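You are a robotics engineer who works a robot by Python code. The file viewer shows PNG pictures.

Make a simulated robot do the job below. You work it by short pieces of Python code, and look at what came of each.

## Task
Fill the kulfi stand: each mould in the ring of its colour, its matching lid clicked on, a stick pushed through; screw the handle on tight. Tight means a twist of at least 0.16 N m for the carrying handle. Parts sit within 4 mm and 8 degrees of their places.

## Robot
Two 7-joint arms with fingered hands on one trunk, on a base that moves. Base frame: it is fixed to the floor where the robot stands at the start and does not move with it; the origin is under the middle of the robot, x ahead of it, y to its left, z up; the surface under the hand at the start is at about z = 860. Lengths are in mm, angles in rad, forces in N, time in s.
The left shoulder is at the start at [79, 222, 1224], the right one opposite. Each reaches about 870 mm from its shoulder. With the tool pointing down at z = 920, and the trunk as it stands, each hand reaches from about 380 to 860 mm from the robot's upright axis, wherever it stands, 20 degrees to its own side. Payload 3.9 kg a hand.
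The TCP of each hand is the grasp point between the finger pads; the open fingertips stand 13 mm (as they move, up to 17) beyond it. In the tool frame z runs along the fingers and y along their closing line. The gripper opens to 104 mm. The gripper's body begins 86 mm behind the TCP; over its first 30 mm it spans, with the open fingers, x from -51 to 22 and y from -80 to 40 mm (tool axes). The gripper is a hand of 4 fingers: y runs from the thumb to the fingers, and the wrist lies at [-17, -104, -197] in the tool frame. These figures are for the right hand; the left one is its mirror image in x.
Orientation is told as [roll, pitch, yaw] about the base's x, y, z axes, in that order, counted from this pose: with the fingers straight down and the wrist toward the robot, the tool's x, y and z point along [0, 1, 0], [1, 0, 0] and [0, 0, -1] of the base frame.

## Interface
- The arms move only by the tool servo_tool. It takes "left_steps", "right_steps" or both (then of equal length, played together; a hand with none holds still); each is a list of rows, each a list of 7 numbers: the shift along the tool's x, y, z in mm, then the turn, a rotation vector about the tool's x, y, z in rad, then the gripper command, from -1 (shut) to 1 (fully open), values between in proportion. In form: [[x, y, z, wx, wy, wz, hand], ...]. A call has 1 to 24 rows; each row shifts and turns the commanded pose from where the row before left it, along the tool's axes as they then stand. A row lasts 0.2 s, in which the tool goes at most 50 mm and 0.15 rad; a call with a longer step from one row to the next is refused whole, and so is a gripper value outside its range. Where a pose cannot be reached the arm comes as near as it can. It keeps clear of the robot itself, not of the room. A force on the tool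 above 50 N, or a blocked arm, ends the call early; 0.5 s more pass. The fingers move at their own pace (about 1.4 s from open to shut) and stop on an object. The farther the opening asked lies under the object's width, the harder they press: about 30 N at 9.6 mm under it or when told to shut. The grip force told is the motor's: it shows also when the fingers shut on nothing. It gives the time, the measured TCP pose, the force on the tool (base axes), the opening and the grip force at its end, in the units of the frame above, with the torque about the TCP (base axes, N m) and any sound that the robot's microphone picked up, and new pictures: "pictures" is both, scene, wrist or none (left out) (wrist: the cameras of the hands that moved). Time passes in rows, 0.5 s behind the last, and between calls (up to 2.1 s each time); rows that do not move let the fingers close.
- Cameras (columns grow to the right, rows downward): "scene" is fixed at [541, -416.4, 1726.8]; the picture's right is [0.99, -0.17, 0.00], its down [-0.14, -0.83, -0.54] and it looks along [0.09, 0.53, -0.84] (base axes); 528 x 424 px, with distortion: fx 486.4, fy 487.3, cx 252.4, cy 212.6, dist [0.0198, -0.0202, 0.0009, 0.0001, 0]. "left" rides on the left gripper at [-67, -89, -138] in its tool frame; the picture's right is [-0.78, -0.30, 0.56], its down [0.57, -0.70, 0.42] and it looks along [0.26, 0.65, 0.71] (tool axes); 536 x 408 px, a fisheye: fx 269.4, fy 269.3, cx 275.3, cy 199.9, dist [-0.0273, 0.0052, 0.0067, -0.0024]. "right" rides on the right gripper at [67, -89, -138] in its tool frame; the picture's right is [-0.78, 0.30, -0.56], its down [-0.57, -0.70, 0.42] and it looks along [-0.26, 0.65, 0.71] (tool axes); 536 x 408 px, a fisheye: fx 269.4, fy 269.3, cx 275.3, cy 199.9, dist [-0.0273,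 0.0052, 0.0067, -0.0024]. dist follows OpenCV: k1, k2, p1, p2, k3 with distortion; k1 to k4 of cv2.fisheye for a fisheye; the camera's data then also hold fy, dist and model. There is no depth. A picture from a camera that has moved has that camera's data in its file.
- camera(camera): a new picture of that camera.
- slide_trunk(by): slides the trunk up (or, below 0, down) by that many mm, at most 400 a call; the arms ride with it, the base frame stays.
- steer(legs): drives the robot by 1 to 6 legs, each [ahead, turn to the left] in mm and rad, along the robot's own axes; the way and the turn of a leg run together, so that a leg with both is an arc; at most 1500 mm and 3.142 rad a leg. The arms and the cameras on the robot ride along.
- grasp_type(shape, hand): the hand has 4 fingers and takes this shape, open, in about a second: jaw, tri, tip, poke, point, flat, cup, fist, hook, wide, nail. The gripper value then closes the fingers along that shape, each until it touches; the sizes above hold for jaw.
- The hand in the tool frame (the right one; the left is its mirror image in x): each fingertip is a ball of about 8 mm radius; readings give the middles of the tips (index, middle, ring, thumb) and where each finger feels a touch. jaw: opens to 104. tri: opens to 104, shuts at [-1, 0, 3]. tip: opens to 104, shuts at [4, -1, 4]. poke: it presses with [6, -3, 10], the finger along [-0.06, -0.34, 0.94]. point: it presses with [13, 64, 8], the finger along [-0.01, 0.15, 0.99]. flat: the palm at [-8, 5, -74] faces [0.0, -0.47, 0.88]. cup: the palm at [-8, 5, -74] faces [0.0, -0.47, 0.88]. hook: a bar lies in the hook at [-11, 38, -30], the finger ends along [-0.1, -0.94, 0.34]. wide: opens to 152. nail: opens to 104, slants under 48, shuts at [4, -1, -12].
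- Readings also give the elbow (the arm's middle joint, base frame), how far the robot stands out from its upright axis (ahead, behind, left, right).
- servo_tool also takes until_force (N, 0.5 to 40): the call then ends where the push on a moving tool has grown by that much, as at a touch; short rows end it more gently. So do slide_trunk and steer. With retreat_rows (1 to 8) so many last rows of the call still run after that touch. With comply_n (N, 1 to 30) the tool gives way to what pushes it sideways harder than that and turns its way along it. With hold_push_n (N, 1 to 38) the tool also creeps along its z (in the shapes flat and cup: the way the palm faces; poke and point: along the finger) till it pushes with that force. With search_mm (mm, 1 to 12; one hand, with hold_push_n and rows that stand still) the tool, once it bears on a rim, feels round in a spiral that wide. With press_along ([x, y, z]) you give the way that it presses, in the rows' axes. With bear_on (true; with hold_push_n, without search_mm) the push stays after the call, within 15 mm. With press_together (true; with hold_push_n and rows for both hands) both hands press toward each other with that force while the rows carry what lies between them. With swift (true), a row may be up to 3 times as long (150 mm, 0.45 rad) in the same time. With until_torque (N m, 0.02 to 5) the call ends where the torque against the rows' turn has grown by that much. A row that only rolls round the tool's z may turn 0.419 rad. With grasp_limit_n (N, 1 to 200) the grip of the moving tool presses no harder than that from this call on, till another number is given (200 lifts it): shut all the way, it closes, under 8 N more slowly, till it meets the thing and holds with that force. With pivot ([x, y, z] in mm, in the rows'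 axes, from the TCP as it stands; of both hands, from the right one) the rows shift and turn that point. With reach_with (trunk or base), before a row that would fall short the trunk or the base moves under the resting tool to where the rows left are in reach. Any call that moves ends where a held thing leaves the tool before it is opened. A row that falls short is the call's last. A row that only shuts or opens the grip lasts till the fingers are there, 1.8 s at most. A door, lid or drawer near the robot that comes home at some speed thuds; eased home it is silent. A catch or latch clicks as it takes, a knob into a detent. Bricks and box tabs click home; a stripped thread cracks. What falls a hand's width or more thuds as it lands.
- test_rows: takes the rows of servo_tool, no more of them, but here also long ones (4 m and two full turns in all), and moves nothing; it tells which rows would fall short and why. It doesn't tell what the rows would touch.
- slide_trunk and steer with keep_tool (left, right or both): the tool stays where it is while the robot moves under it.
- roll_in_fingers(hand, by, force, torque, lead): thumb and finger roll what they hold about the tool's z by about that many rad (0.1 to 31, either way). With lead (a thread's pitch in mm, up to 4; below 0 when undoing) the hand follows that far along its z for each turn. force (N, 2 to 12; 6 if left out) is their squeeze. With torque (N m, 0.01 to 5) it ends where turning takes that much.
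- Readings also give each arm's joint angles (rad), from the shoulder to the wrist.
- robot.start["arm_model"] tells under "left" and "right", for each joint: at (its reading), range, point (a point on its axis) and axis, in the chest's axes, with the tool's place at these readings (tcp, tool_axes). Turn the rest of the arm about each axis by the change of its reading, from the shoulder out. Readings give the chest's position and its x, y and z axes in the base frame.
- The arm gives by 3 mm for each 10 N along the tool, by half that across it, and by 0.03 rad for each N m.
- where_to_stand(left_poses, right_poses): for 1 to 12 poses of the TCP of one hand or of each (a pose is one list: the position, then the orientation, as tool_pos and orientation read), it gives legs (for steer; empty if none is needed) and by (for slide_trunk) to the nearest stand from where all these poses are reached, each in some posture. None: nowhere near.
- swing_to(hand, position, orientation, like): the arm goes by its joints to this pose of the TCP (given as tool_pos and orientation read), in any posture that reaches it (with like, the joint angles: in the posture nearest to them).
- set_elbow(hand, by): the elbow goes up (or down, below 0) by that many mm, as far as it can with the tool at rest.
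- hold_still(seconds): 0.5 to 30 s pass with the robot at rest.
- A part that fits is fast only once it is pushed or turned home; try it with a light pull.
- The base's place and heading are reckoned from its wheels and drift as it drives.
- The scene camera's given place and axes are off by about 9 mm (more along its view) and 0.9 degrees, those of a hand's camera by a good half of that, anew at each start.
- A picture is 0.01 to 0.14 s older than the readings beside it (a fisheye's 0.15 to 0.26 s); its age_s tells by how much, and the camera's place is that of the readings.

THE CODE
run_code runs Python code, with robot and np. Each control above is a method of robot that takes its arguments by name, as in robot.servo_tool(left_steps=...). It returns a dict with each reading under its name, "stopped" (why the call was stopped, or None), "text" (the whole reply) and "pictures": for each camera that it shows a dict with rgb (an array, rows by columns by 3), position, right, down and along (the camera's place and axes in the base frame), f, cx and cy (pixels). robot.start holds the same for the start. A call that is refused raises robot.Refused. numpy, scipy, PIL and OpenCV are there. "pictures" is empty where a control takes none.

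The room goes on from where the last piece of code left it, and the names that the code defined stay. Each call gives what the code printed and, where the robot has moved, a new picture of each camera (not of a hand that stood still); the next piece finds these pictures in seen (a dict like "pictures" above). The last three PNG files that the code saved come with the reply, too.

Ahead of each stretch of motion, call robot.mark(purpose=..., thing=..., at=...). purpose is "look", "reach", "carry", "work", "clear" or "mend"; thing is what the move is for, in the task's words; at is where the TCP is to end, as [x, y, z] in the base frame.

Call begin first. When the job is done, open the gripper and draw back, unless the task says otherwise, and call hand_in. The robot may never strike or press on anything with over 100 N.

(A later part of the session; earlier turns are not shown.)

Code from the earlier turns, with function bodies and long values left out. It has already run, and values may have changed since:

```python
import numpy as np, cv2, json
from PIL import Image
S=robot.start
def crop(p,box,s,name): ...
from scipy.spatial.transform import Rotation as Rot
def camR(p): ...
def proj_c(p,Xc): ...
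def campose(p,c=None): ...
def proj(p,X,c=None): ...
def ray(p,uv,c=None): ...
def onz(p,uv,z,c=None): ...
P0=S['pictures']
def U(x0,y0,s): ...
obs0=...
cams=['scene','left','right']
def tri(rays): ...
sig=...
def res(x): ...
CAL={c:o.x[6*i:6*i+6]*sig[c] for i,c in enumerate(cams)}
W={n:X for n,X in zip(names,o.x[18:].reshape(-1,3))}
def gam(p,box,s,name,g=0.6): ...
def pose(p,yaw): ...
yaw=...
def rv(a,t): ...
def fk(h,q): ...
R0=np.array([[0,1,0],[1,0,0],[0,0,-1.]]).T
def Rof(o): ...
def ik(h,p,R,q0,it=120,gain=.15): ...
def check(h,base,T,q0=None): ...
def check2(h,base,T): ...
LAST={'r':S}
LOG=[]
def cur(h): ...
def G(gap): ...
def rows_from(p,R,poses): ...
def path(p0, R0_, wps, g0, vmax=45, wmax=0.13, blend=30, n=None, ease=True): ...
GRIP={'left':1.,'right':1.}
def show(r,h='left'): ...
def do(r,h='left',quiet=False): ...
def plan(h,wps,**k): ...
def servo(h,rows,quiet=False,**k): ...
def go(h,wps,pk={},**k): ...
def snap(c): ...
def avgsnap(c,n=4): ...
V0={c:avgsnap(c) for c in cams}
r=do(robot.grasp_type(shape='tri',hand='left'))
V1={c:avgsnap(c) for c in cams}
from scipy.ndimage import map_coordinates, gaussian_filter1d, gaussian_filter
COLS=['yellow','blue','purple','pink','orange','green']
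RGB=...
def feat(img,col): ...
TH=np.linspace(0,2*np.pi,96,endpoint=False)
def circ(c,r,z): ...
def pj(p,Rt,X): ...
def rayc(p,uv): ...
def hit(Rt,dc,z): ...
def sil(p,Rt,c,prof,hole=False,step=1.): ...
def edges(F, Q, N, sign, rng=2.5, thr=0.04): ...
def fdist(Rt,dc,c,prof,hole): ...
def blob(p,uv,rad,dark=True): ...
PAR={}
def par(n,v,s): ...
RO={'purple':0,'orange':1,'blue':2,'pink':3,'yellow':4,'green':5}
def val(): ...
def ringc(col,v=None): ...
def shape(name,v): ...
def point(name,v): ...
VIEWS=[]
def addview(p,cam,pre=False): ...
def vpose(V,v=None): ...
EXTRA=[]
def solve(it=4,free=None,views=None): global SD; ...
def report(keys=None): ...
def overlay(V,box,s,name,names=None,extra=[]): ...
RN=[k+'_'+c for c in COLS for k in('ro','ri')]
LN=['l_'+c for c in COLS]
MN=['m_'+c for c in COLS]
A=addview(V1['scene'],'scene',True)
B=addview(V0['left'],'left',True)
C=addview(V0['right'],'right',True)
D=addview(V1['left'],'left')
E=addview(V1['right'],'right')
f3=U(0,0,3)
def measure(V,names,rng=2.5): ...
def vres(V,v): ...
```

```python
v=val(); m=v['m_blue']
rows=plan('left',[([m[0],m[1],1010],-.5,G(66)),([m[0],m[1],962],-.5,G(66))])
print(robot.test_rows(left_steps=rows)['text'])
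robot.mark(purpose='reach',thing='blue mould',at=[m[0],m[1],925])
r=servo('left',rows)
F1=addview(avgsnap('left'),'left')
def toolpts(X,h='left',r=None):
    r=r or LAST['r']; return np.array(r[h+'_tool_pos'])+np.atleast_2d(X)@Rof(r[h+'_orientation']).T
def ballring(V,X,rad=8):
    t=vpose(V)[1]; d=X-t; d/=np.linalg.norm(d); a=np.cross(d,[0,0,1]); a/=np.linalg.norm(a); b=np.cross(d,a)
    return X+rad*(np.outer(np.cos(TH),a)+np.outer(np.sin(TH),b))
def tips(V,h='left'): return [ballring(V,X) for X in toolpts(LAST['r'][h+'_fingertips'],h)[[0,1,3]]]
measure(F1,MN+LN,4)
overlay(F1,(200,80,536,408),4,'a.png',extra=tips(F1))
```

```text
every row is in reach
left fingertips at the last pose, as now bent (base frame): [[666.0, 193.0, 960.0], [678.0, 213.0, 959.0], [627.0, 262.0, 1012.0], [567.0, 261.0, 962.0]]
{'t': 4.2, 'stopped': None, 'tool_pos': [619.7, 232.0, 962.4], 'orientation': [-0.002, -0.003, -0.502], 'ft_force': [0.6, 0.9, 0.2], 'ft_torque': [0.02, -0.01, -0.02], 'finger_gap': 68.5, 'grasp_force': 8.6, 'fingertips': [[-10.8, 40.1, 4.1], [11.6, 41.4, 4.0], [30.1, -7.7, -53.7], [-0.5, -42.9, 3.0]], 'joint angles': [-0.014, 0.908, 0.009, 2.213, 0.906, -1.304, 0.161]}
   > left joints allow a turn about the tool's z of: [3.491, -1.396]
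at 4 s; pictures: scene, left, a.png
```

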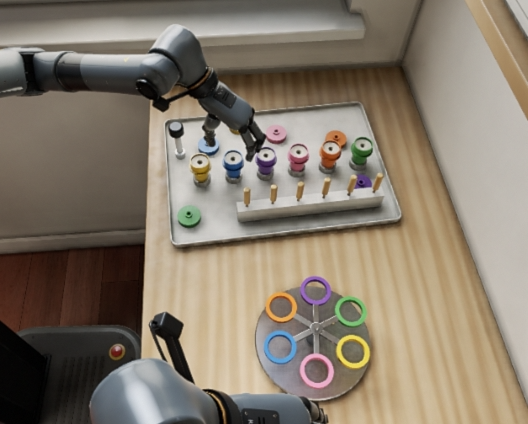

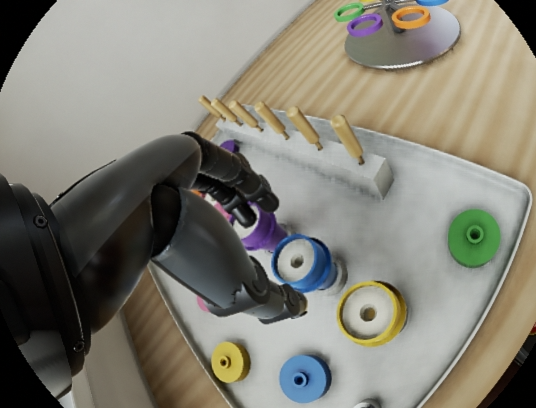

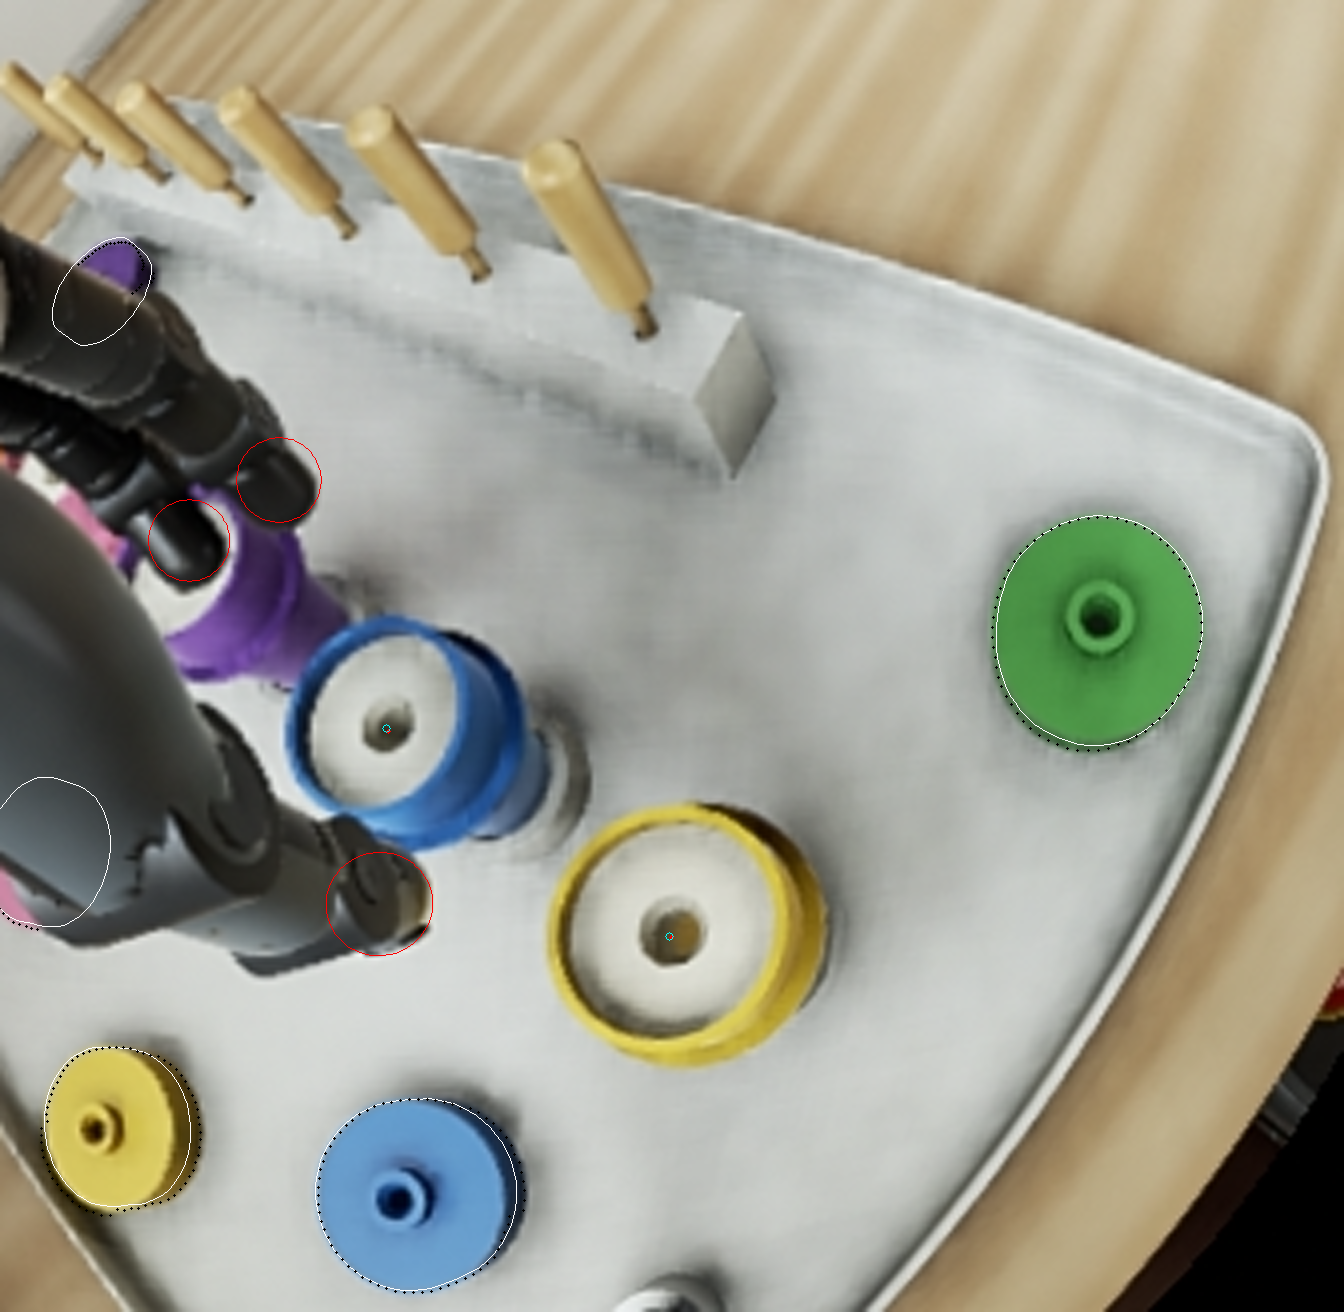

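```python
for n in ('l_purple','l_pink'): F1['E'].pop(n,None)
for n in ('m_purple','m_pink','m_orange','m_green'): F1['Pt'].pop(n,None)
f4=U(200,80,4)
for n,uv in {'s0':(551,165),'s1':(371,127),'s2':(236,103),'s3':(132,97),'b0':(648,331),'b1':(483,275),'b2':(349,233),'b3':(247,203)}.items(): F1['Pt'][n]=(np.array(f4(*uv)),.6)
for k in range(2):
    measure(F1,['l_green','l_blue','l_yellow','m_blue','m_yellow','ro_purple','ri_purple','ro_orange','ri_orange','ro_green','ri_green'],3); print(solve(2))
report()
v=val(); ex=[]
zi=v['ice'][0]
for c in ('blue','yellow'):
    m=v['m_'+c]; ex+=[circ(m,20.5,zi+4),circ(m,23.5,zi-14)]
overlay(F1,(255,215,420,360),8,'a.png',extra=ex)
ex=[]
for c in ('purple','pink','orange'):
    m=v['m_'+c]; ex+=[circ(m,20.5,zi+4),circ(m,23.5,zi-14),circ(m,14,875),circ(m,19,864)]
overlay(C,(5,20,100,100),12,'b.png',extra=ex)
```

```text
0.27754918403467455
0.27621365179093105
cal_scene [-1.07, -4.38, 1.13, 0.0019, 0.0126, -0.005] +- [2.35, 2.25, 2.88, 0.0019, 0.0021, 0.0027]
cal_left [1.27, 4.31, -1.3, 0.0053, 0.0002, 0.0007] +- [1.58, 1.62, 1.78, 0.0018, 0.0017, 0.0022]
cal_right [5.59, -2.16, 3.54, -0.0021, 0.0084, -0.0056] +- [1.84, 1.69, 1.82, 0.0021, 0.0019, 0.0022]
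drift [0.13, 0.24, -0.0008] +- [0.69, 0.93, 0.0011]
stand [706.18, -154.02, 923.88, 1.34, 70.29] +- [1.61, 1.63, 2.18, 0.0029, 0.23]
ring [27.58, 18.98, 6.91] +- [0.15, 0.14, 0.2]
lidshape [23.78, 874.87, 10.51] +- [0.17, 2.31, 0.4]
ice [924.79] +- [2.21]
stick [961.41, 902.04] +- [2.14, 2.23]
m_yellow [550.73, 234.75] +- [1.5, 1.54]
l_yellow [655.58, 375.48] +- [1.71, 1.78]
m_blue [621.05, 232.46] +- [1.52, 1.55]
l_blue [576.73, 323.98] +- [1.6, 1.66]
m_purple [690.95, 230.28] +- [1.58, 1.6]
l_purple [889.19, 160.76] +- [1.87, 1.76]
m_pink [761.51, 228.32] +- [1.66, 1.66]
l_pink [736.95, 332.82] +- [1.72, 1.76]
m_orange [831.71, 226.43] +- [1.78, 1.74]
l_orange [869.91, 293.67] +- [1.9, 1.87]
m_green [901.85, 224.31] +- [1.93, 1.87]
l_green [513.0, 140.17] +- [1.44, 1.5]
s0 [632.37, 124.61] +- [1.48, 1.51]
s1 [685.53, 123.03] +- [1.53, 1.54]
s2 [738.7, 121.4] +- [1.6, 1.58]
s3 [792.26, 120.84] +- [1.69, 1.64]
s4 [845.53, 119.49] +- [1.8, 1.75]
s5 [898.6, 116.33] +- [1.91, 1.82]
h [510.55, 310.15, 958.95] +- [1.76, 1.86, 3.01]
at 4 s; pictures: a.png, b.png
```

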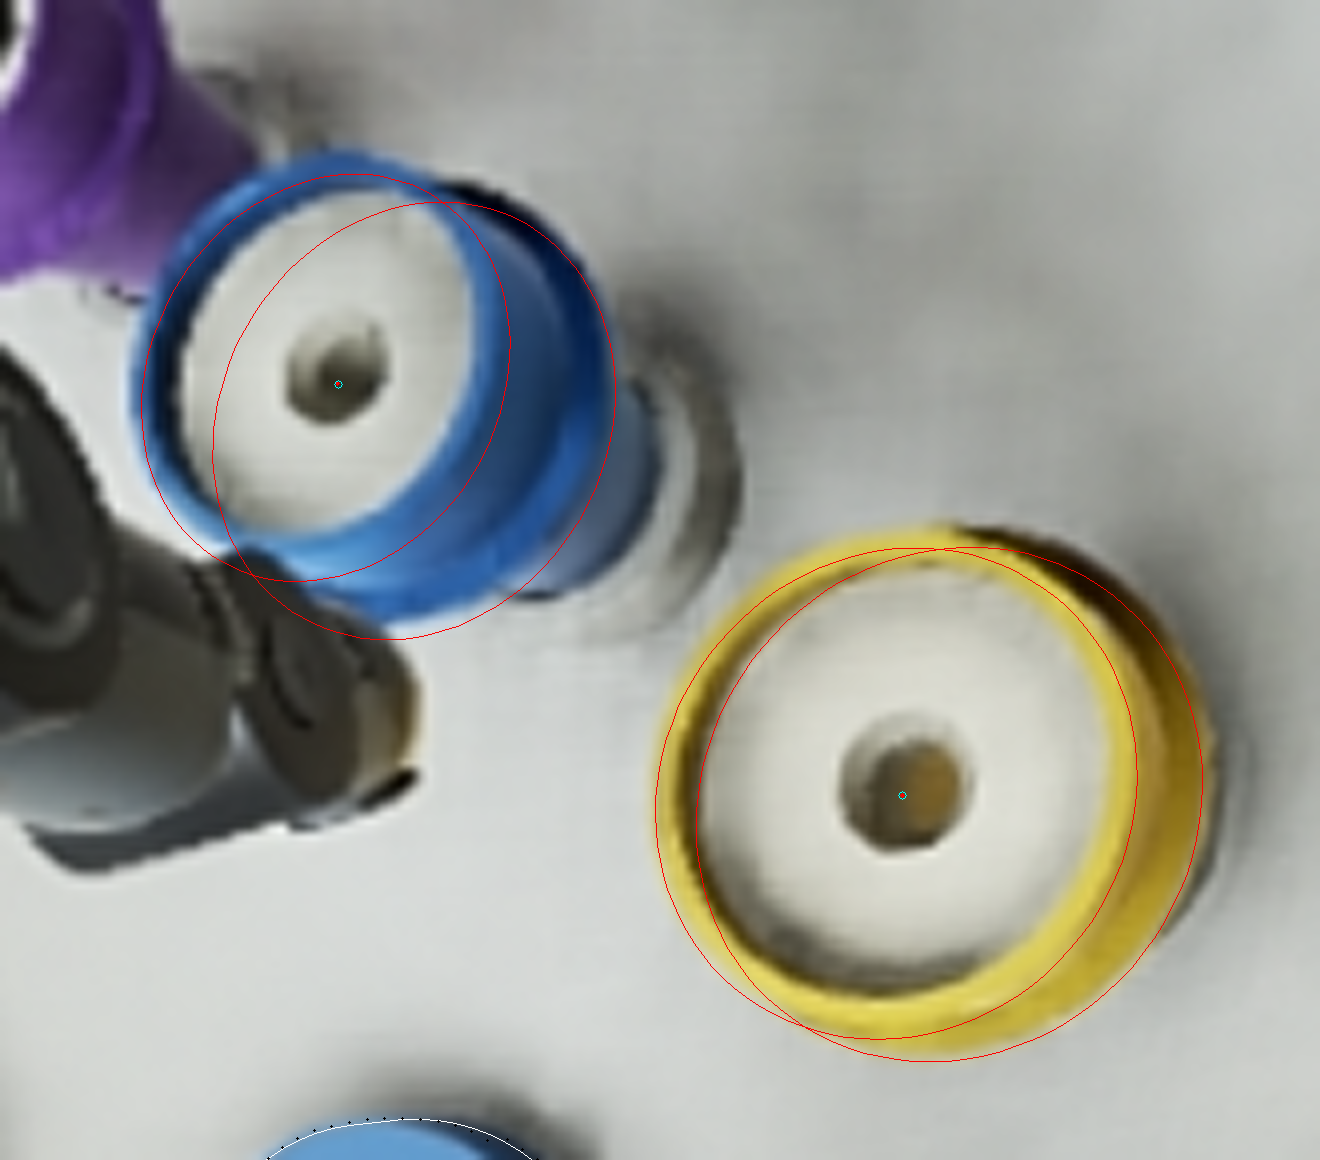

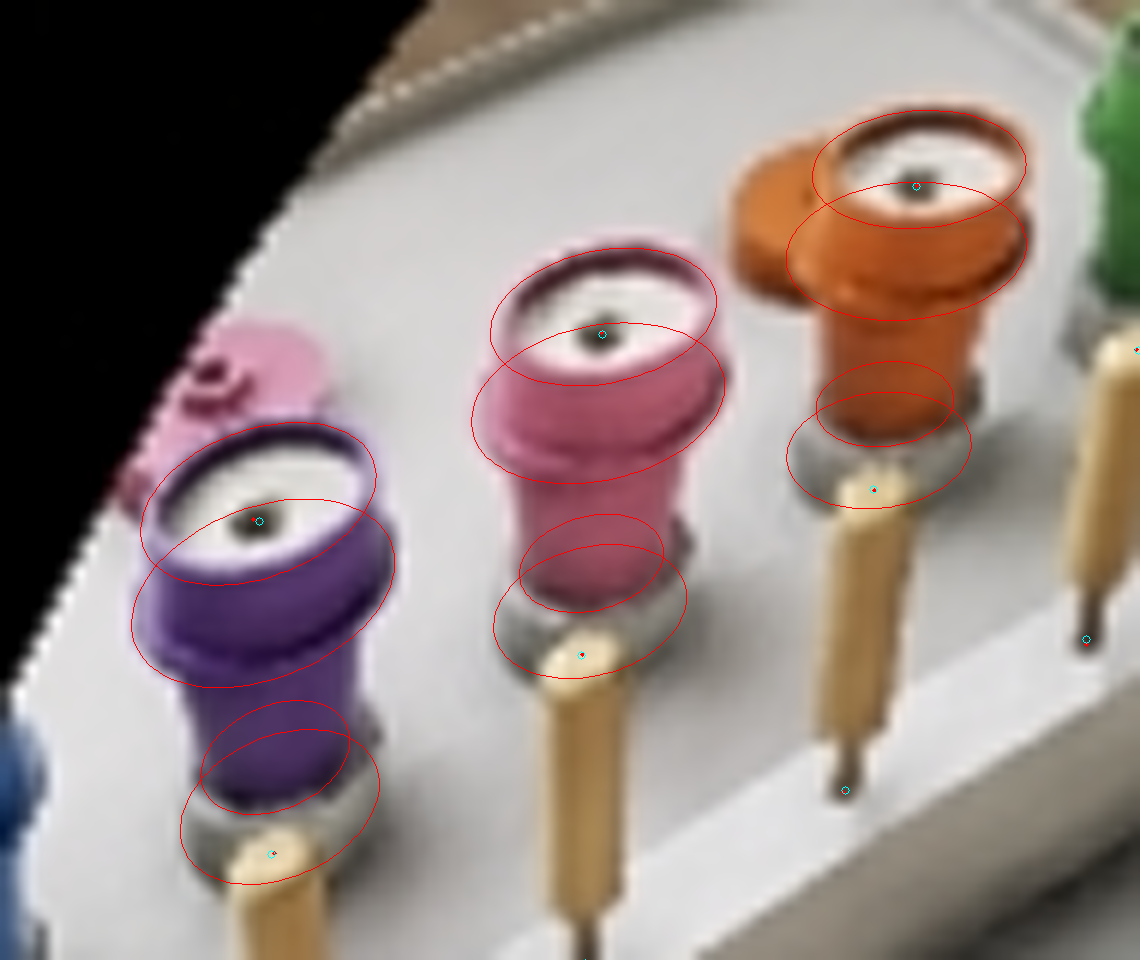

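```python
par('mould',[20.5,18.5,5,24,19],[2,2,2,2,4])  # r rim, r inner, rim above ice, r flange, flange below rim
def mprof(z,g,k):
    return ([(g[1],z+g[2]),(g[1],z)],True) if k=='mi' else ([(g[0],z+g[2]),(g[3],z+g[2]-g[4]+1),(g[3],z+g[2]-g[4]-1)],False)
def shape(name,v):
    k,col=name.split('_')
    if k in('ro','ri'):
        c=ringc(col,v); g=v['ring']; r=g[0] if k=='ro' else g[1]; return c,[(r,c[2]),(r,c[2]-g[2])],k=='ri'
    if k=='l':
        g=v['lidshape']; return v[name],[(g[0],g[1]),(g[0],g[1]-g[2])],False
    if k in('mi','mo'): return (v['m_'+col],*mprof(v['ice'][0],v['mould'],k))
import inspect
def solve(it=4,free=None,views=None):
    global SD
    keys=[k for k in PAR if free is None or k in free]; views=views or VIEWS
    for _ in range(it):
        v=val(); base=[vres(V,v) for V in views]; ex=np.concatenate([np.zeros(0)]+[f(v) for f in EXTRA]); off=np.r_[0,np.cumsum([len(b) for b in base])]
        class Tr(dict):
            def __getitem__(s,k): s.used.add(k); return dict.__getitem__(s,k)
        used=[]
        for V in views:
            t=Tr(v); t.used=set(); vres(V,t); used.append(t.used)
        r=np.concatenate(base+[ex]); cols=[]; pr=[]
        for k in keys:
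            for j in range(len(PAR[k][0])):
                h=PAR[k][2][j]*1e-3; v2=dict(v); a=v[k].copy(); a[j]+=h; v2[k]=a; col=np.zeros(len(r))
                for m,V in enumerate(views):
                    if k in used[m]: col[off[m]:off[m+1]]=(vres(V,v2)-base[m])*1e3
                if len(ex): col[off[-1]:]=(np.concatenate([f(v2) for f in EXTRA])-ex)*1e3
                cols.append(col); pr.append((PAR[k][0][j]-PAR[k][1][j])/PAR[k][2][j])
        J=np.array(cols).T; pr=np.array(pr); dx=np.zeros(len(pr))
        for _ in range(5):
            w=1/(1+((r+J@dx)/1.0)**2); w[off[-1]:]=1; H=J.T@(J*w[:,None])+np.eye(len(pr)); dx=-np.linalg.solve(H,J.T@(w*r)+pr)
        i=0; sd=np.sqrt(np.diag(np.linalg.inv(H))); SD={}
        for k in keys:
            n=len(PAR[k][0]); PAR[k][0]=PAR[k][0]+dx[i:i+n]*PAR[k][2]; SD[k]=sd[i:i+n]*PAR[k][2]; i+=n
    return np.median(np.abs(r))
for V in VIEWS:
    for n in list(V['Pt']):
        if n[:2]=='m_': V['Pt'][n]=(V['Pt'][n][0],1.5)
MI=['mi_'+c for c in COLS]
for k in range(2):
    measure(A,MI,2); measure(B,MI,2); measure(C,MI[2:],2); measure(D,MI,2); measure(F1,MI[:2]+['mo_yellow','mo_blue'],4 if k==0 else 2); print(solve(2))
report()
overlay(F1,(255,215,420,360),8,'a.png')
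```

```text
0.26395325188124297
0.26581459869943824
cal_scene [-0.03, -5.94, 0.32, 0.0011, 0.0116, -0.0038] +- [2.19, 2.14, 2.84, 0.0018, 0.0019, 0.0025]
cal_left [1.69, 4.33, -0.89, 0.006, -0.0008, 0.0] +- [1.54, 1.59, 1.76, 0.0018, 0.0016, 0.0021]
cal_right [5.41, -3.11, 3.34, -0.0033, 0.0087, -0.0055] +- [1.82, 1.6, 1.81, 0.002, 0.0019, 0.0022]
drift [0.35, 0.4, -0.001] +- [0.67, 0.9, 0.0011]
stand [706.56, -153.66, 924.18, 1.34, 70.27] +- [1.55, 1.61, 2.15, 0.0028, 0.23]
ring [27.57, 18.98, 6.9] +- [0.15, 0.14, 0.2]
lidshape [23.69, 875.12, 10.3] +- [0.17, 2.28, 0.41]
ice [928.11] +- [2.17]
stick [961.77, 902.37] +- [2.12, 2.21]
m_yellow [551.11, 233.06] +- [1.44, 1.51]
l_yellow [655.57, 374.77] +- [1.68, 1.74]
m_blue [622.02, 231.03] +- [1.46, 1.51]
l_blue [577.04, 323.52] +- [1.56, 1.62]
m_purple [692.1, 228.76] +- [1.51, 1.55]
l_purple [889.41, 160.69] +- [1.84, 1.72]
m_pink [762.17, 226.19] +- [1.59, 1.6]
l_pink [737.17, 332.46] +- [1.68, 1.72]
m_orange [832.52, 224.23] +- [1.7, 1.68]
l_orange [870.07, 293.46] +- [1.87, 1.82]
m_green [902.8, 222.19] +- [1.83, 1.78]
l_green [513.56, 140.06] +- [1.38, 1.48]
s0 [632.72, 124.84] +- [1.44, 1.49]
s1 [685.94, 123.22] +- [1.49, 1.52]
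s2 [739.13, 121.51] +- [1.55, 1.56]
s3 [792.57, 120.72] +- [1.64, 1.62]
s4 [845.89, 119.37] +- [1.75, 1.73]
s5 [898.99, 116.37] +- [1.86, 1.79]
h [510.16, 309.13, 961.91] +- [1.76, 1.83, 3.07]
mould [20.71, 17.43, 1.17, 22.76, 16.87] +- [0.24, 0.14, 0.32, 0.24, 0.51]
at 4 s; pictures: a.png
```

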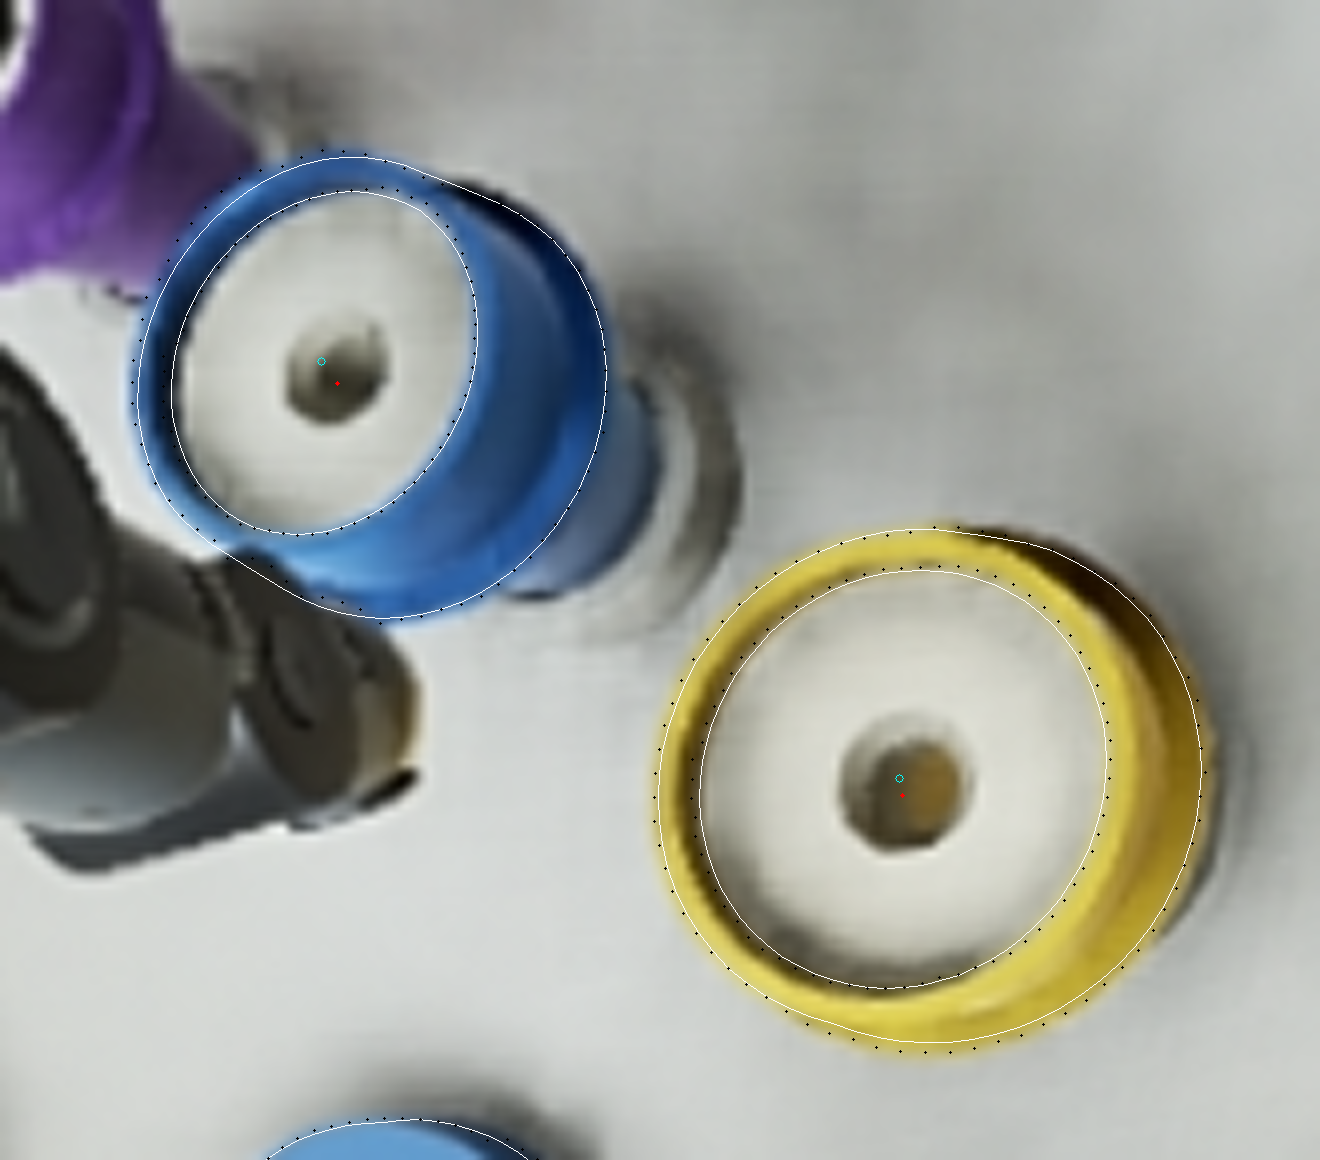

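```python
v=val(); m=v['m_blue']
robot.mark(purpose='reach',thing='blue mould',at=[m[0],m[1],926])
rows=plan('left',[([m[0],m[1],945],-.65,G(55)),([m[0],m[1],926],-.65,G(55))],vmax=14,blend=5)
r=servo('left',rows,until_force=6)
F2=addview(avgsnap('left',2),'left'); measure(F2,['mi_blue','mi_yellow','mo_yellow','l_green','l_blue','l_yellow'],3)
overlay(F2,(200,80,536,408),4,'a.png',extra=tips(F2))
```

```text
{'t': 6.2, 'stopped': None, 'tool_pos': [622.6, 231.3, 927.6], 'orientation': [0.0, 0.004, -0.644], 'ft_force': [0.5, 0.6, -0.5], 'ft_torque': [-0.02, -0.01, 0.01], 'finger_gap': 54.0, 'grasp_force': 0.0, 'fingertips': [[-9.8, 35.3, 4.1], [11.5, 34.4, 4.1], [30.1, -7.7, -53.7], [0.2, -36.1, 3.2]], 'joint angles': [-0.019, 0.901, -0.03, 2.129, 0.983, -1.225, -0.037]}
   > left joints allow a turn about the tool's z of: [3.316, -2.094]
at 6 s; pictures: scene, left, a.png
```

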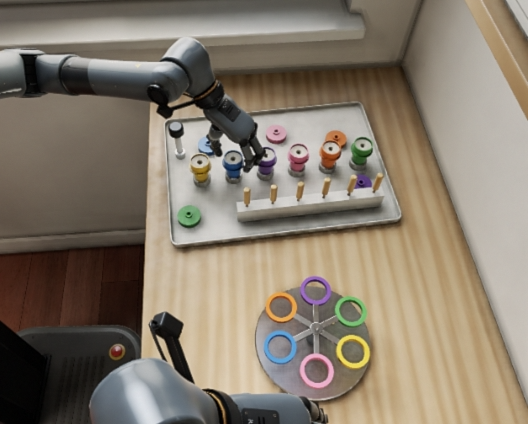

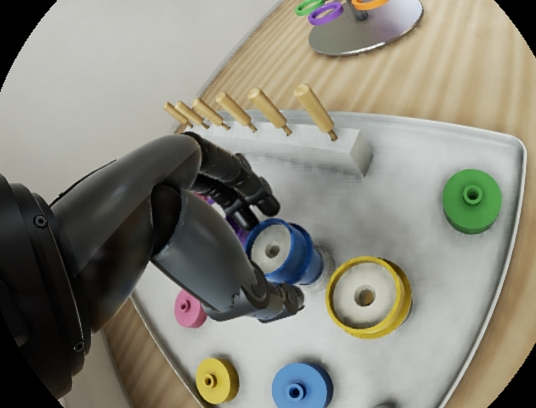

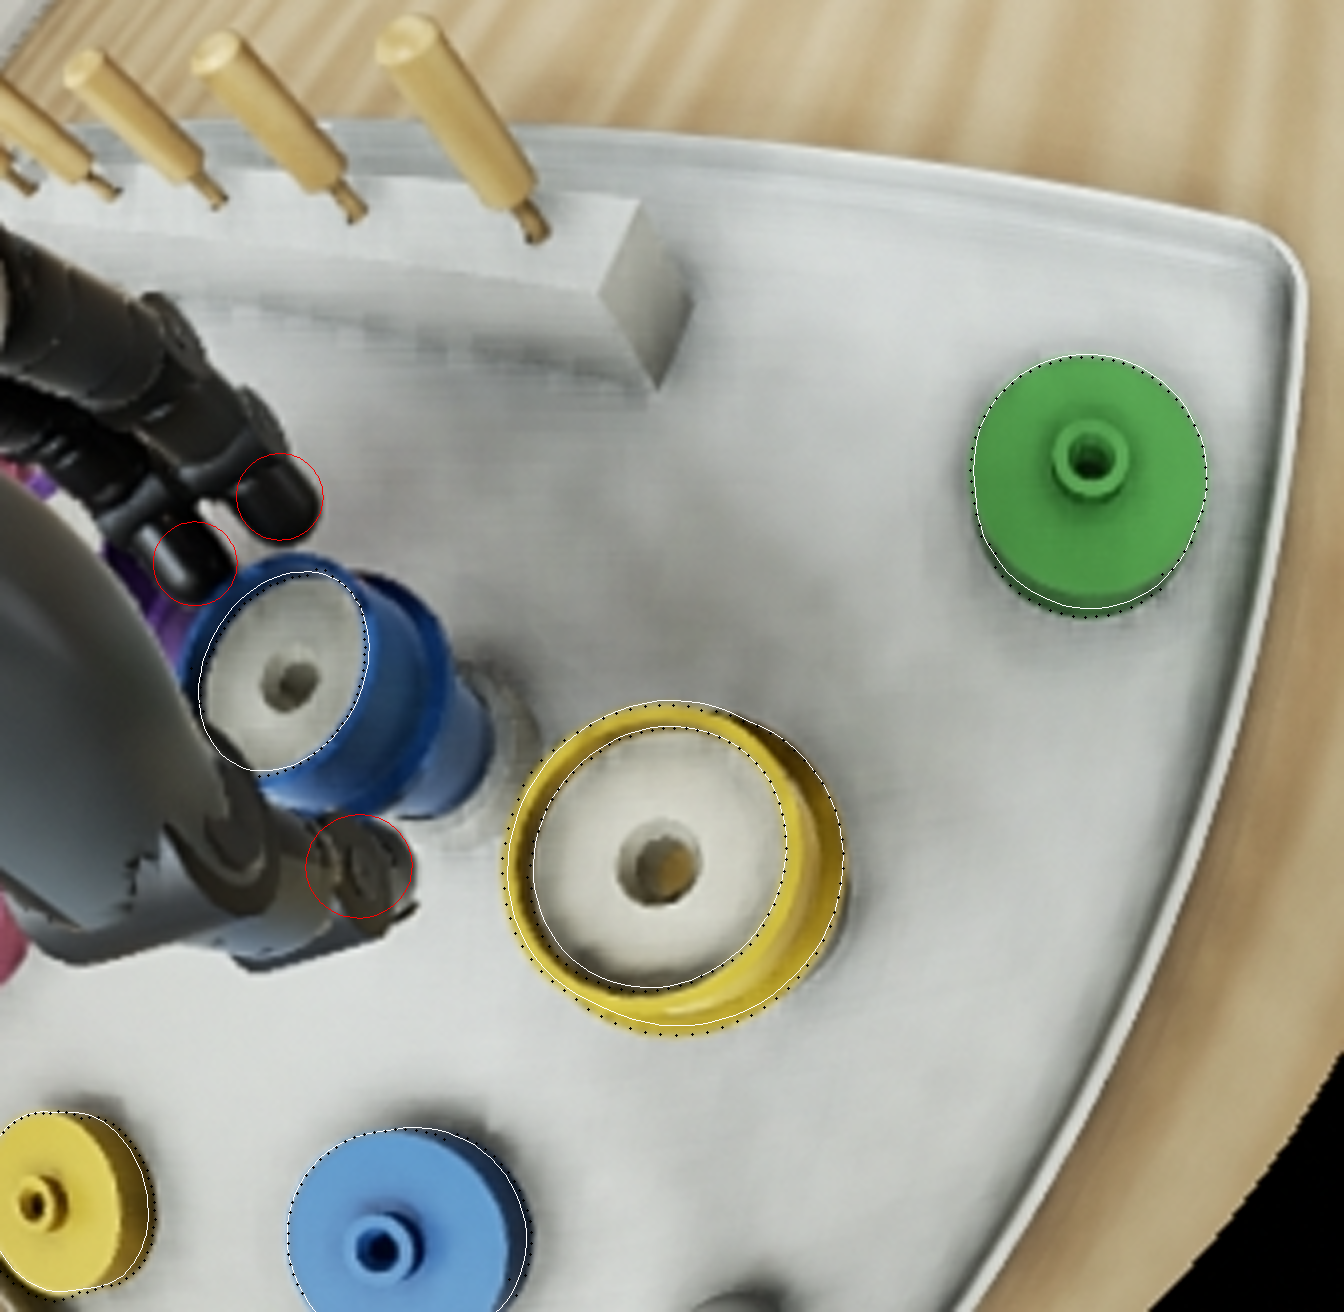

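```python
MOUNT={}
for h in ('left','right'):
    p,R=np.array(S[h+'_tool_pos']),Rof(S[h+'_orientation']); q=P0[h]; MOUNT[h]=(R.T@camR(q),R.T@(q['position']-p)); print(h,MOUNT[h][1])
def tcp_from(q,h='left'):
    R=camR(q)@MOUNT[h][0].T; return np.array(q['position'])-R@np.array([-67 if h=='left' else 67,-89,-138.]),R
def eul(R): return Rot.from_matrix(R@R0.T).as_euler('xyz')
for q in (V1['left'],F1['p'],F2['p'],seen['left'],snap('left')):
    p,R=tcp_from(q); print(p,np.round(eul(R),4).tolist(),q['position'],q['age_s'])
robot.mark(purpose='reach',thing='blue mould',at=[622,231,926])
r=servo('left',[[0,0,0,0,0,0,-1]],grasp_limit_n=14)
print(r['text'])
F3=addview(avgsnap('left',2),'left'); measure(F3,['mi_blue','mi_yellow','mo_yellow','l_green','l_blue','l_yellow'],3)
overlay(F3,(220,160,380,340),7,'a.png',extra=tips(F3))
```

```text
left [ -67.9  -88.9 -139.5]
right [  66.   -89.9 -138.2]
[ 629.3  228.2 1152.3] [-0.0006, 0.0001, -0.1429] [ 531.7  174.6 1290.4] 0.234
[618.1 230.8 965. ] [-0.0022, -0.0018, -0.499] [ 507.8  214.9 1103. ] 0.236
[621.4 231.1 928. ] [-0.0015, 0.0006, -0.6419] [ 510.2  230.8 1066.2] 0.226
[621.4 231.1 928. ] [-0.0015, 0.0006, -0.6419] [ 510.2  230.8 1066.2] 0.226
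[621.4 231.1 928. ] [-0.0015, 0.0006, -0.6419] [ 510.2  230.8 1066.2] 0.226
{'t': 7.5, 'stopped': None, 'tool_pos': [622.5, 231.1, 927.8], 'orientation': [0.0, 0.004, -0.644], 'ft_force': [0.1, 0.0, 0.6], 'ft_torque': [-0.01, 0.0, -0.04], 'finger_gap': 32.5, 'grasp_force': 13.9, 'fingertips': [[-8.8, 22.6, 4.3], [10.9, 23.4, 3.7], [30.1, -7.6, -55.0], [-0.6, -27.1, 2.3]], 'joint angles': [-0.019, 0.901, -0.03, 2.131, 0.983, -1.225, -0.037]}
   > left_mean force: [0.05, 0.18, 0.26]
   > left_touch: [[-6.0, 18.6, 4.3], [7.0, 21.3, 11.6], -, [0.0, -21.2, 2.8]]
   > right_mean force: [-0.04, 0.09, -0.02]
   > left joints allow a turn about the tool's z of: [3.316, -2.094]
t: 7.5
left_tool_pos: [622.5, 231.1, 927.8]
left_orientation: [0.0, 0.004, -0.644]
left_ft_force: [0.1, 0.0, 0.6]
left_mean force: [0.05, 0.18, 0.26]
left_ft_torque: [-0.01, 0.0, -0.04]
left_finger_gap: 32.5
left_grasp_force: 13.9
left_shape: tri
left_fingertips: [[-8.8, 22.6, 4.3], [10.9, 23.4, 3.7], [30.1, -7.6, -55.0], [-0.6, -27.1, 2.3]]
left_touch: [[-6.0, 18.6, 4.3], [7.0, 21.3, 11.6], -, [0.0, -21.2, 2.8]]
left_joint angles: [-0.019, 0.901, -0.03, 2.131, 0.983, -1.225, -0.037]
left_elbow: [226.0, 422.7, 1044.0]
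right_tool_pos: [582.4, -326.1, 1133.4]
right_orientation: [-0.001, -0.001, -0.144]
right_ft_force: [0.5, 0.3, 0.3]
right_mean force: [-0.04, 0.09, -0.02]
right_ft_torque: [-0.02, 0.03, -0.02]
right_finger_gap: 103.6
right_grasp_force: 0.0
right_shape: jaw
right_fingertips: [[12.7, 58.8, 2.8], [-11.2, 60.2, 4.6], [-35.3, 59.7, -0.4], [0.5, -59.8, 2.1]]
right_joint angles: [0.981, 1.506, -0.637, 1.885, -1.782, 1.293, -2.485]
right_elbow: [198.5, -516.0, 1264.3]
left joints allow a turn about the tool's z of: [3.316, -2.094]
trunk travel left (down, up): [-675.0, 265.0]
robot x, y, heading: [69.0, -7.1, -0.146]
stands out: [632.0, 241.0, 529.0, 553.0]
chest position: [69.1, -4.6, 1223.1]
chest axes: [[0.9895, -0.1446, -0.0001], [0.1446, 0.9895, 0.0], [0.0001, 0.0, 1.0]]
at 8 s; pictures: scene, left, a.png
```

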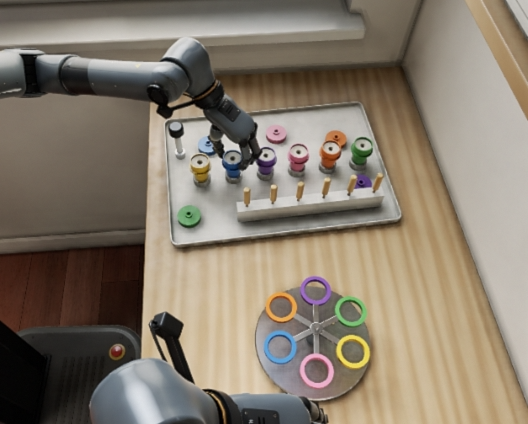

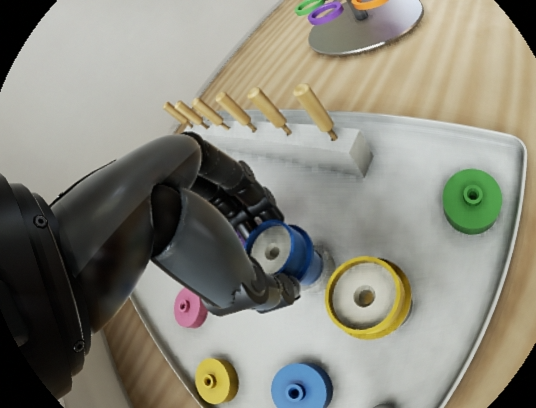

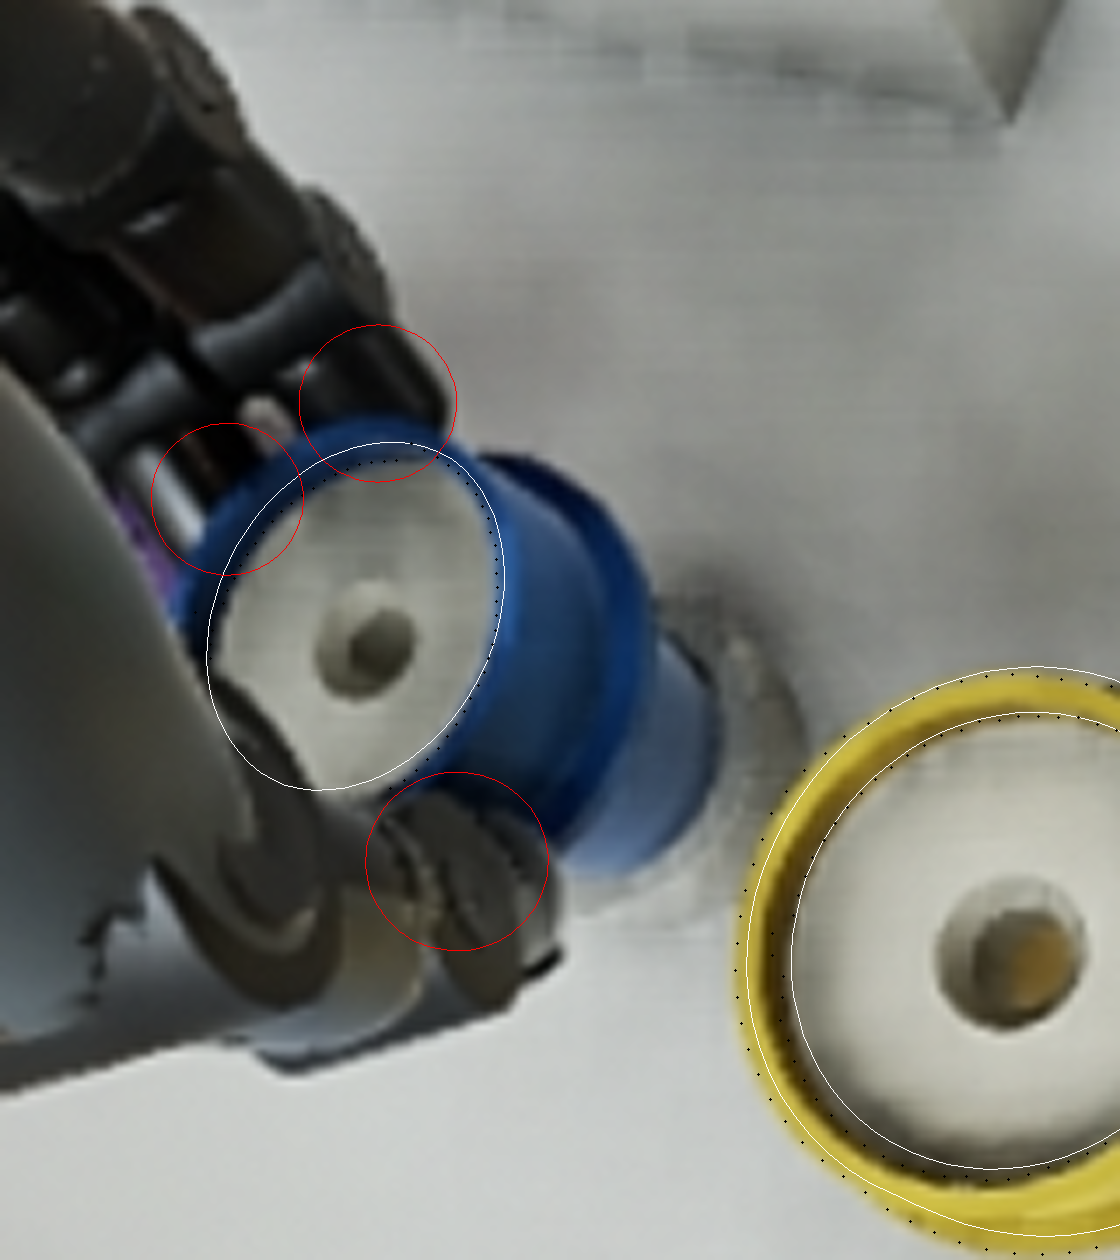

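```python
CMD={'left':(np.array([622.1,231.1,927.2]),Rof([0.0005,0.0015,-0.645])),'right':(np.array([582.5,-326.,1132.7]),Rof([0,0,-0.144]))}
def cur(h): return CMD[h][0].copy(),CMD[h][1].copy()
def meas(r,h): return np.array(r[h+'_tool_pos'],float),Rof(r[h+'_orientation'])
def blend(a,b,k,kr=None):
    kr=k if kr is None else kr
    return a[0]+k*(b[0]-a[0]),Rot.from_rotvec(kr*Rot.from_matrix(b[1]@a[1].T).as_rotvec()).as_matrix()@a[1]
def apply(p,R,rows):
    for w in rows: p=p+R@np.array(w[:3]); R=R@Rot.from_rotvec(w[3:6]).as_matrix()
    return p,R
def servo(h,rows,quiet=False,**k):
    r=robot.servo_tool(**{h+'_steps':rows},**k); GRIP[h]=rows[-1][6]; do(r,h,quiet)
    pred=apply(*cur(h),rows); m=meas(r,h); q=snap(h); m=blend(m,tcp_from(q,h),.5); err=m[0]-pred[0]
    f=np.array(r[h+'_ft_force'])
    if r['stopped'] or 'hold_push_n' in k or 'comply_n' in k or np.linalg.norm(err)>5:
        mp=m[0]-(f*[.15,.15,.3] if np.linalg.norm(f)>2 else 0); CMD[h]=(mp,blend(pred,m,1,.5 if not r['stopped'] else .7)[1])
    else: CMD[h]=blend(pred,m,.25 if np.linalg.norm(f)<2 else 0)
    if not quiet: print('   meas-pred',err,np.round(Rot.from_matrix(m[1]@pred[1].T).as_rotvec(),4).tolist(),'cmd',CMD[h][0])
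    return r
def addview(p,cam,pre=False,fuse=True):
    i=len(VIEWS); R=camR(p); t=np.array(p['position'],float); s=[1,1,1,.002,.002,.002]
    if cam!='scene' and fuse:
        m=blend(tcp_from(p,cam),meas(LAST['r'],cam),.5)
        if np.linalg.norm(LAST['r'][cam+'_ft_force'])<2.5: m=blend(m,CMD[cam],.3)
        R=m[1]@MOUNT[cam][0]; t=m[0]+m[1]@np.array([-67 if cam=='left' else 67,-89,-138.]); s=[.6,.6,.6,.0017,.0017,.0017]
    else: m=None
    VIEWS.append(dict(p=p,cam=cam,pre=pre,R=R,t=t,E={},Pt={},i=i,tcp=m))
    if cam!='scene': par('v%d'%i,np.zeros(6),s)
    return VIEWS[-1]
print(np.round(MOUNT['left'][0],4).tolist(), [np.round(Rof(x['left_orientation']).T@camR(q),4).tolist() for x,q in ((LOG[1],V1['left']),)])
for V in VIEWS:
    if V['cam']!='scene': PAR['v%d'%V['i']][2][:]=[1,1,1,.002,.002,.002]
VIEWS.remove(F3); VIEWS.append(F3); F3['E']={}
print(solve(2)); report(['cal_left','stand','ice','m_blue','m_yellow'])
c=ringc('blue'); p,R=cur('left'); yaw=-.55; off=1.5*np.array([np.cos(yaw),np.sin(yaw),0])
tgt=np.r_[c[:2],1003]+off
rows=rows_from(p,R,path(p,R,[(p+[0,0,30],R,-1)],-1,vmax=15,n=2,ease=False)+path(p+[0,0,30],R,[(p+[0,0,125],R,-1),([tgt[0],tgt[1]+60,1052],yaw,-1),(tgt,yaw,-1)],-1,vmax=42,blend=35))
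print(len(rows),robot.test_rows(left_steps=rows)['text'])
robot.mark(purpose='carry',thing='blue mould',at=[c[0],c[1],940])
r=servo('left',rows)
G1=addview(avgsnap('left',2),'left'); measure(G1,RN,3)
overlay(G1,(220,100,460,380),5,'a.png')
Rv=avgsnap('right',2); crop(Rv,(0,100,190,300),6,'b.png')
```

```text
[[-0.7754, 0.5735, 0.2645], [-0.2978, -0.7013, 0.6477], [0.5569, 0.4235, 0.7145]] [[[-0.7763, 0.5717, 0.2654], [-0.2951, -0.7017, 0.6485], [0.557, 0.4251, 0.7135]]]
Traceback (most recent call last):
  File "code18", line 33, in <module>
    VIEWS.remove(F3); VIEWS.append(F3); F3['E']={}
    ~~~~~~~~~~~~^^^^
ValueError: The truth value of an array with more than one element is ambiguous. Use a.any() or a.all()
at 8 s; pictures: none, as the robot has not moved
```

```python
Ms=[Rof(o).T@camR(q) for o,q in ((S['left_orientation'],P0['left']),(LOG[1]['left_orientation'],V1['left']),(LOG[2]['left_orientation'],F1['p']),(LOG[3]['left_orientation'],F2['p']))]
Mx=np.diag([-1,1,1.]); Ms+=[Mx@Rof(o).T@camR(q)@Mx for o,q in ((S['right_orientation'],P0['right']),(LOG[1]['right_orientation'],V1['right']))]
Mm=Rot.from_matrix(Ms).mean().as_matrix(); MOUNT={'left':(Mm,None),'right':(Mx@Mm@Mx,None)}; print(np.round(Mm,4).tolist())
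F3['E']={}
print(solve(2)); report(['cal_left','stand','ice','m_blue','m_yellow'])
c=ringc('blue'); p,R=cur('left'); yaw=-.55; off=1.5*np.array([np.cos(yaw),np.sin(yaw),0])
tgt=np.r_[c[:2],1003]+off
rows=rows_from(p,R,path(p,R,[(p+[0,0,30],R,-1)],-1,vmax=15,n=2,ease=False)+path(p+[0,0,30],R,[(p+[0,0,125],R,-1),([tgt[0],tgt[1]+60,1052],yaw,-1),(tgt,yaw,-1)],-1,vmax=42,blend=35))
print(len(rows),robot.test_rows(left_steps=rows)['text'])
robot.mark(purpose='carry',thing='blue mould',at=[c[0],c[1],940])
r=servo('left',rows)
G1=addview(avgsnap('left',2),'left'); measure(G1,RN,3)
overlay(G1,(220,100,460,380),5,'a.png')
Rv=avgsnap('right',2); crop(Rv,(0,100,190,300),6,'b.png')
```

```text
[[-0.7762, 0.572, 0.2651], [-0.2959, -0.7019, 0.6479], [0.5567, 0.4245, 0.714]]
0.28256337263012404
cal_left [1.9, 4.33, -0.65, 0.0068, -0.0014, -0.0006] +- [1.63, 1.71, 1.85, 0.002, 0.0018, 0.0023]
stand [706.8, -153.22, 924.41, 1.34, 70.23] +- [1.68, 1.65, 2.24, 0.0029, 0.27]
ice [927.55] +- [2.25]
m_blue [622.16, 230.94] +- [1.63, 1.66]
m_yellow [551.35, 233.03] +- [1.61, 1.66]
16 every row is in reach
left fingertips at the last pose, as now bent (base frame): [[655.0, -194.0, 998.0], [665.0, -177.0, 998.0], [650.0, -145.0, 1057.0], [617.0, -160.0, 999.0]]
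{'t': 11.2, 'stopped': None, 'tool_pos': [638.4, -175.0, 1001.4], 'orientation': [0.002, 0.002, -0.556], 'ft_force': [0.0, -0.1, -0.1], 'ft_torque': [0.04, 0.03, -0.03], 'finger_gap': 30.0, 'grasp_force': 14.0, 'fingertips': [[-8.8, 22.6, 4.3], [10.9, 23.4, 3.7], [29.3, -4.2, -63.5], [-1.4, -26.7, 3.5]], 'joint angles': [0.951, 0.346, -0.902, 1.717, 0.532, -1.452, 0.829]}
   > left_touch: [[-6.8, 18.5, 3.3], [6.7, 21.4, 11.9], -, [-1.3, -21.0, 2.3]]
   > left joints allow a turn about the tool's z of: [1.92, -1.047]
   meas-pred [-2.8 -0.8 -1.3] [0.0028, 0.001, -0.0063] cmd [ 640.2 -174.6 1002.7]
at 11 s; pictures: scene, left, a.png, b.png
```

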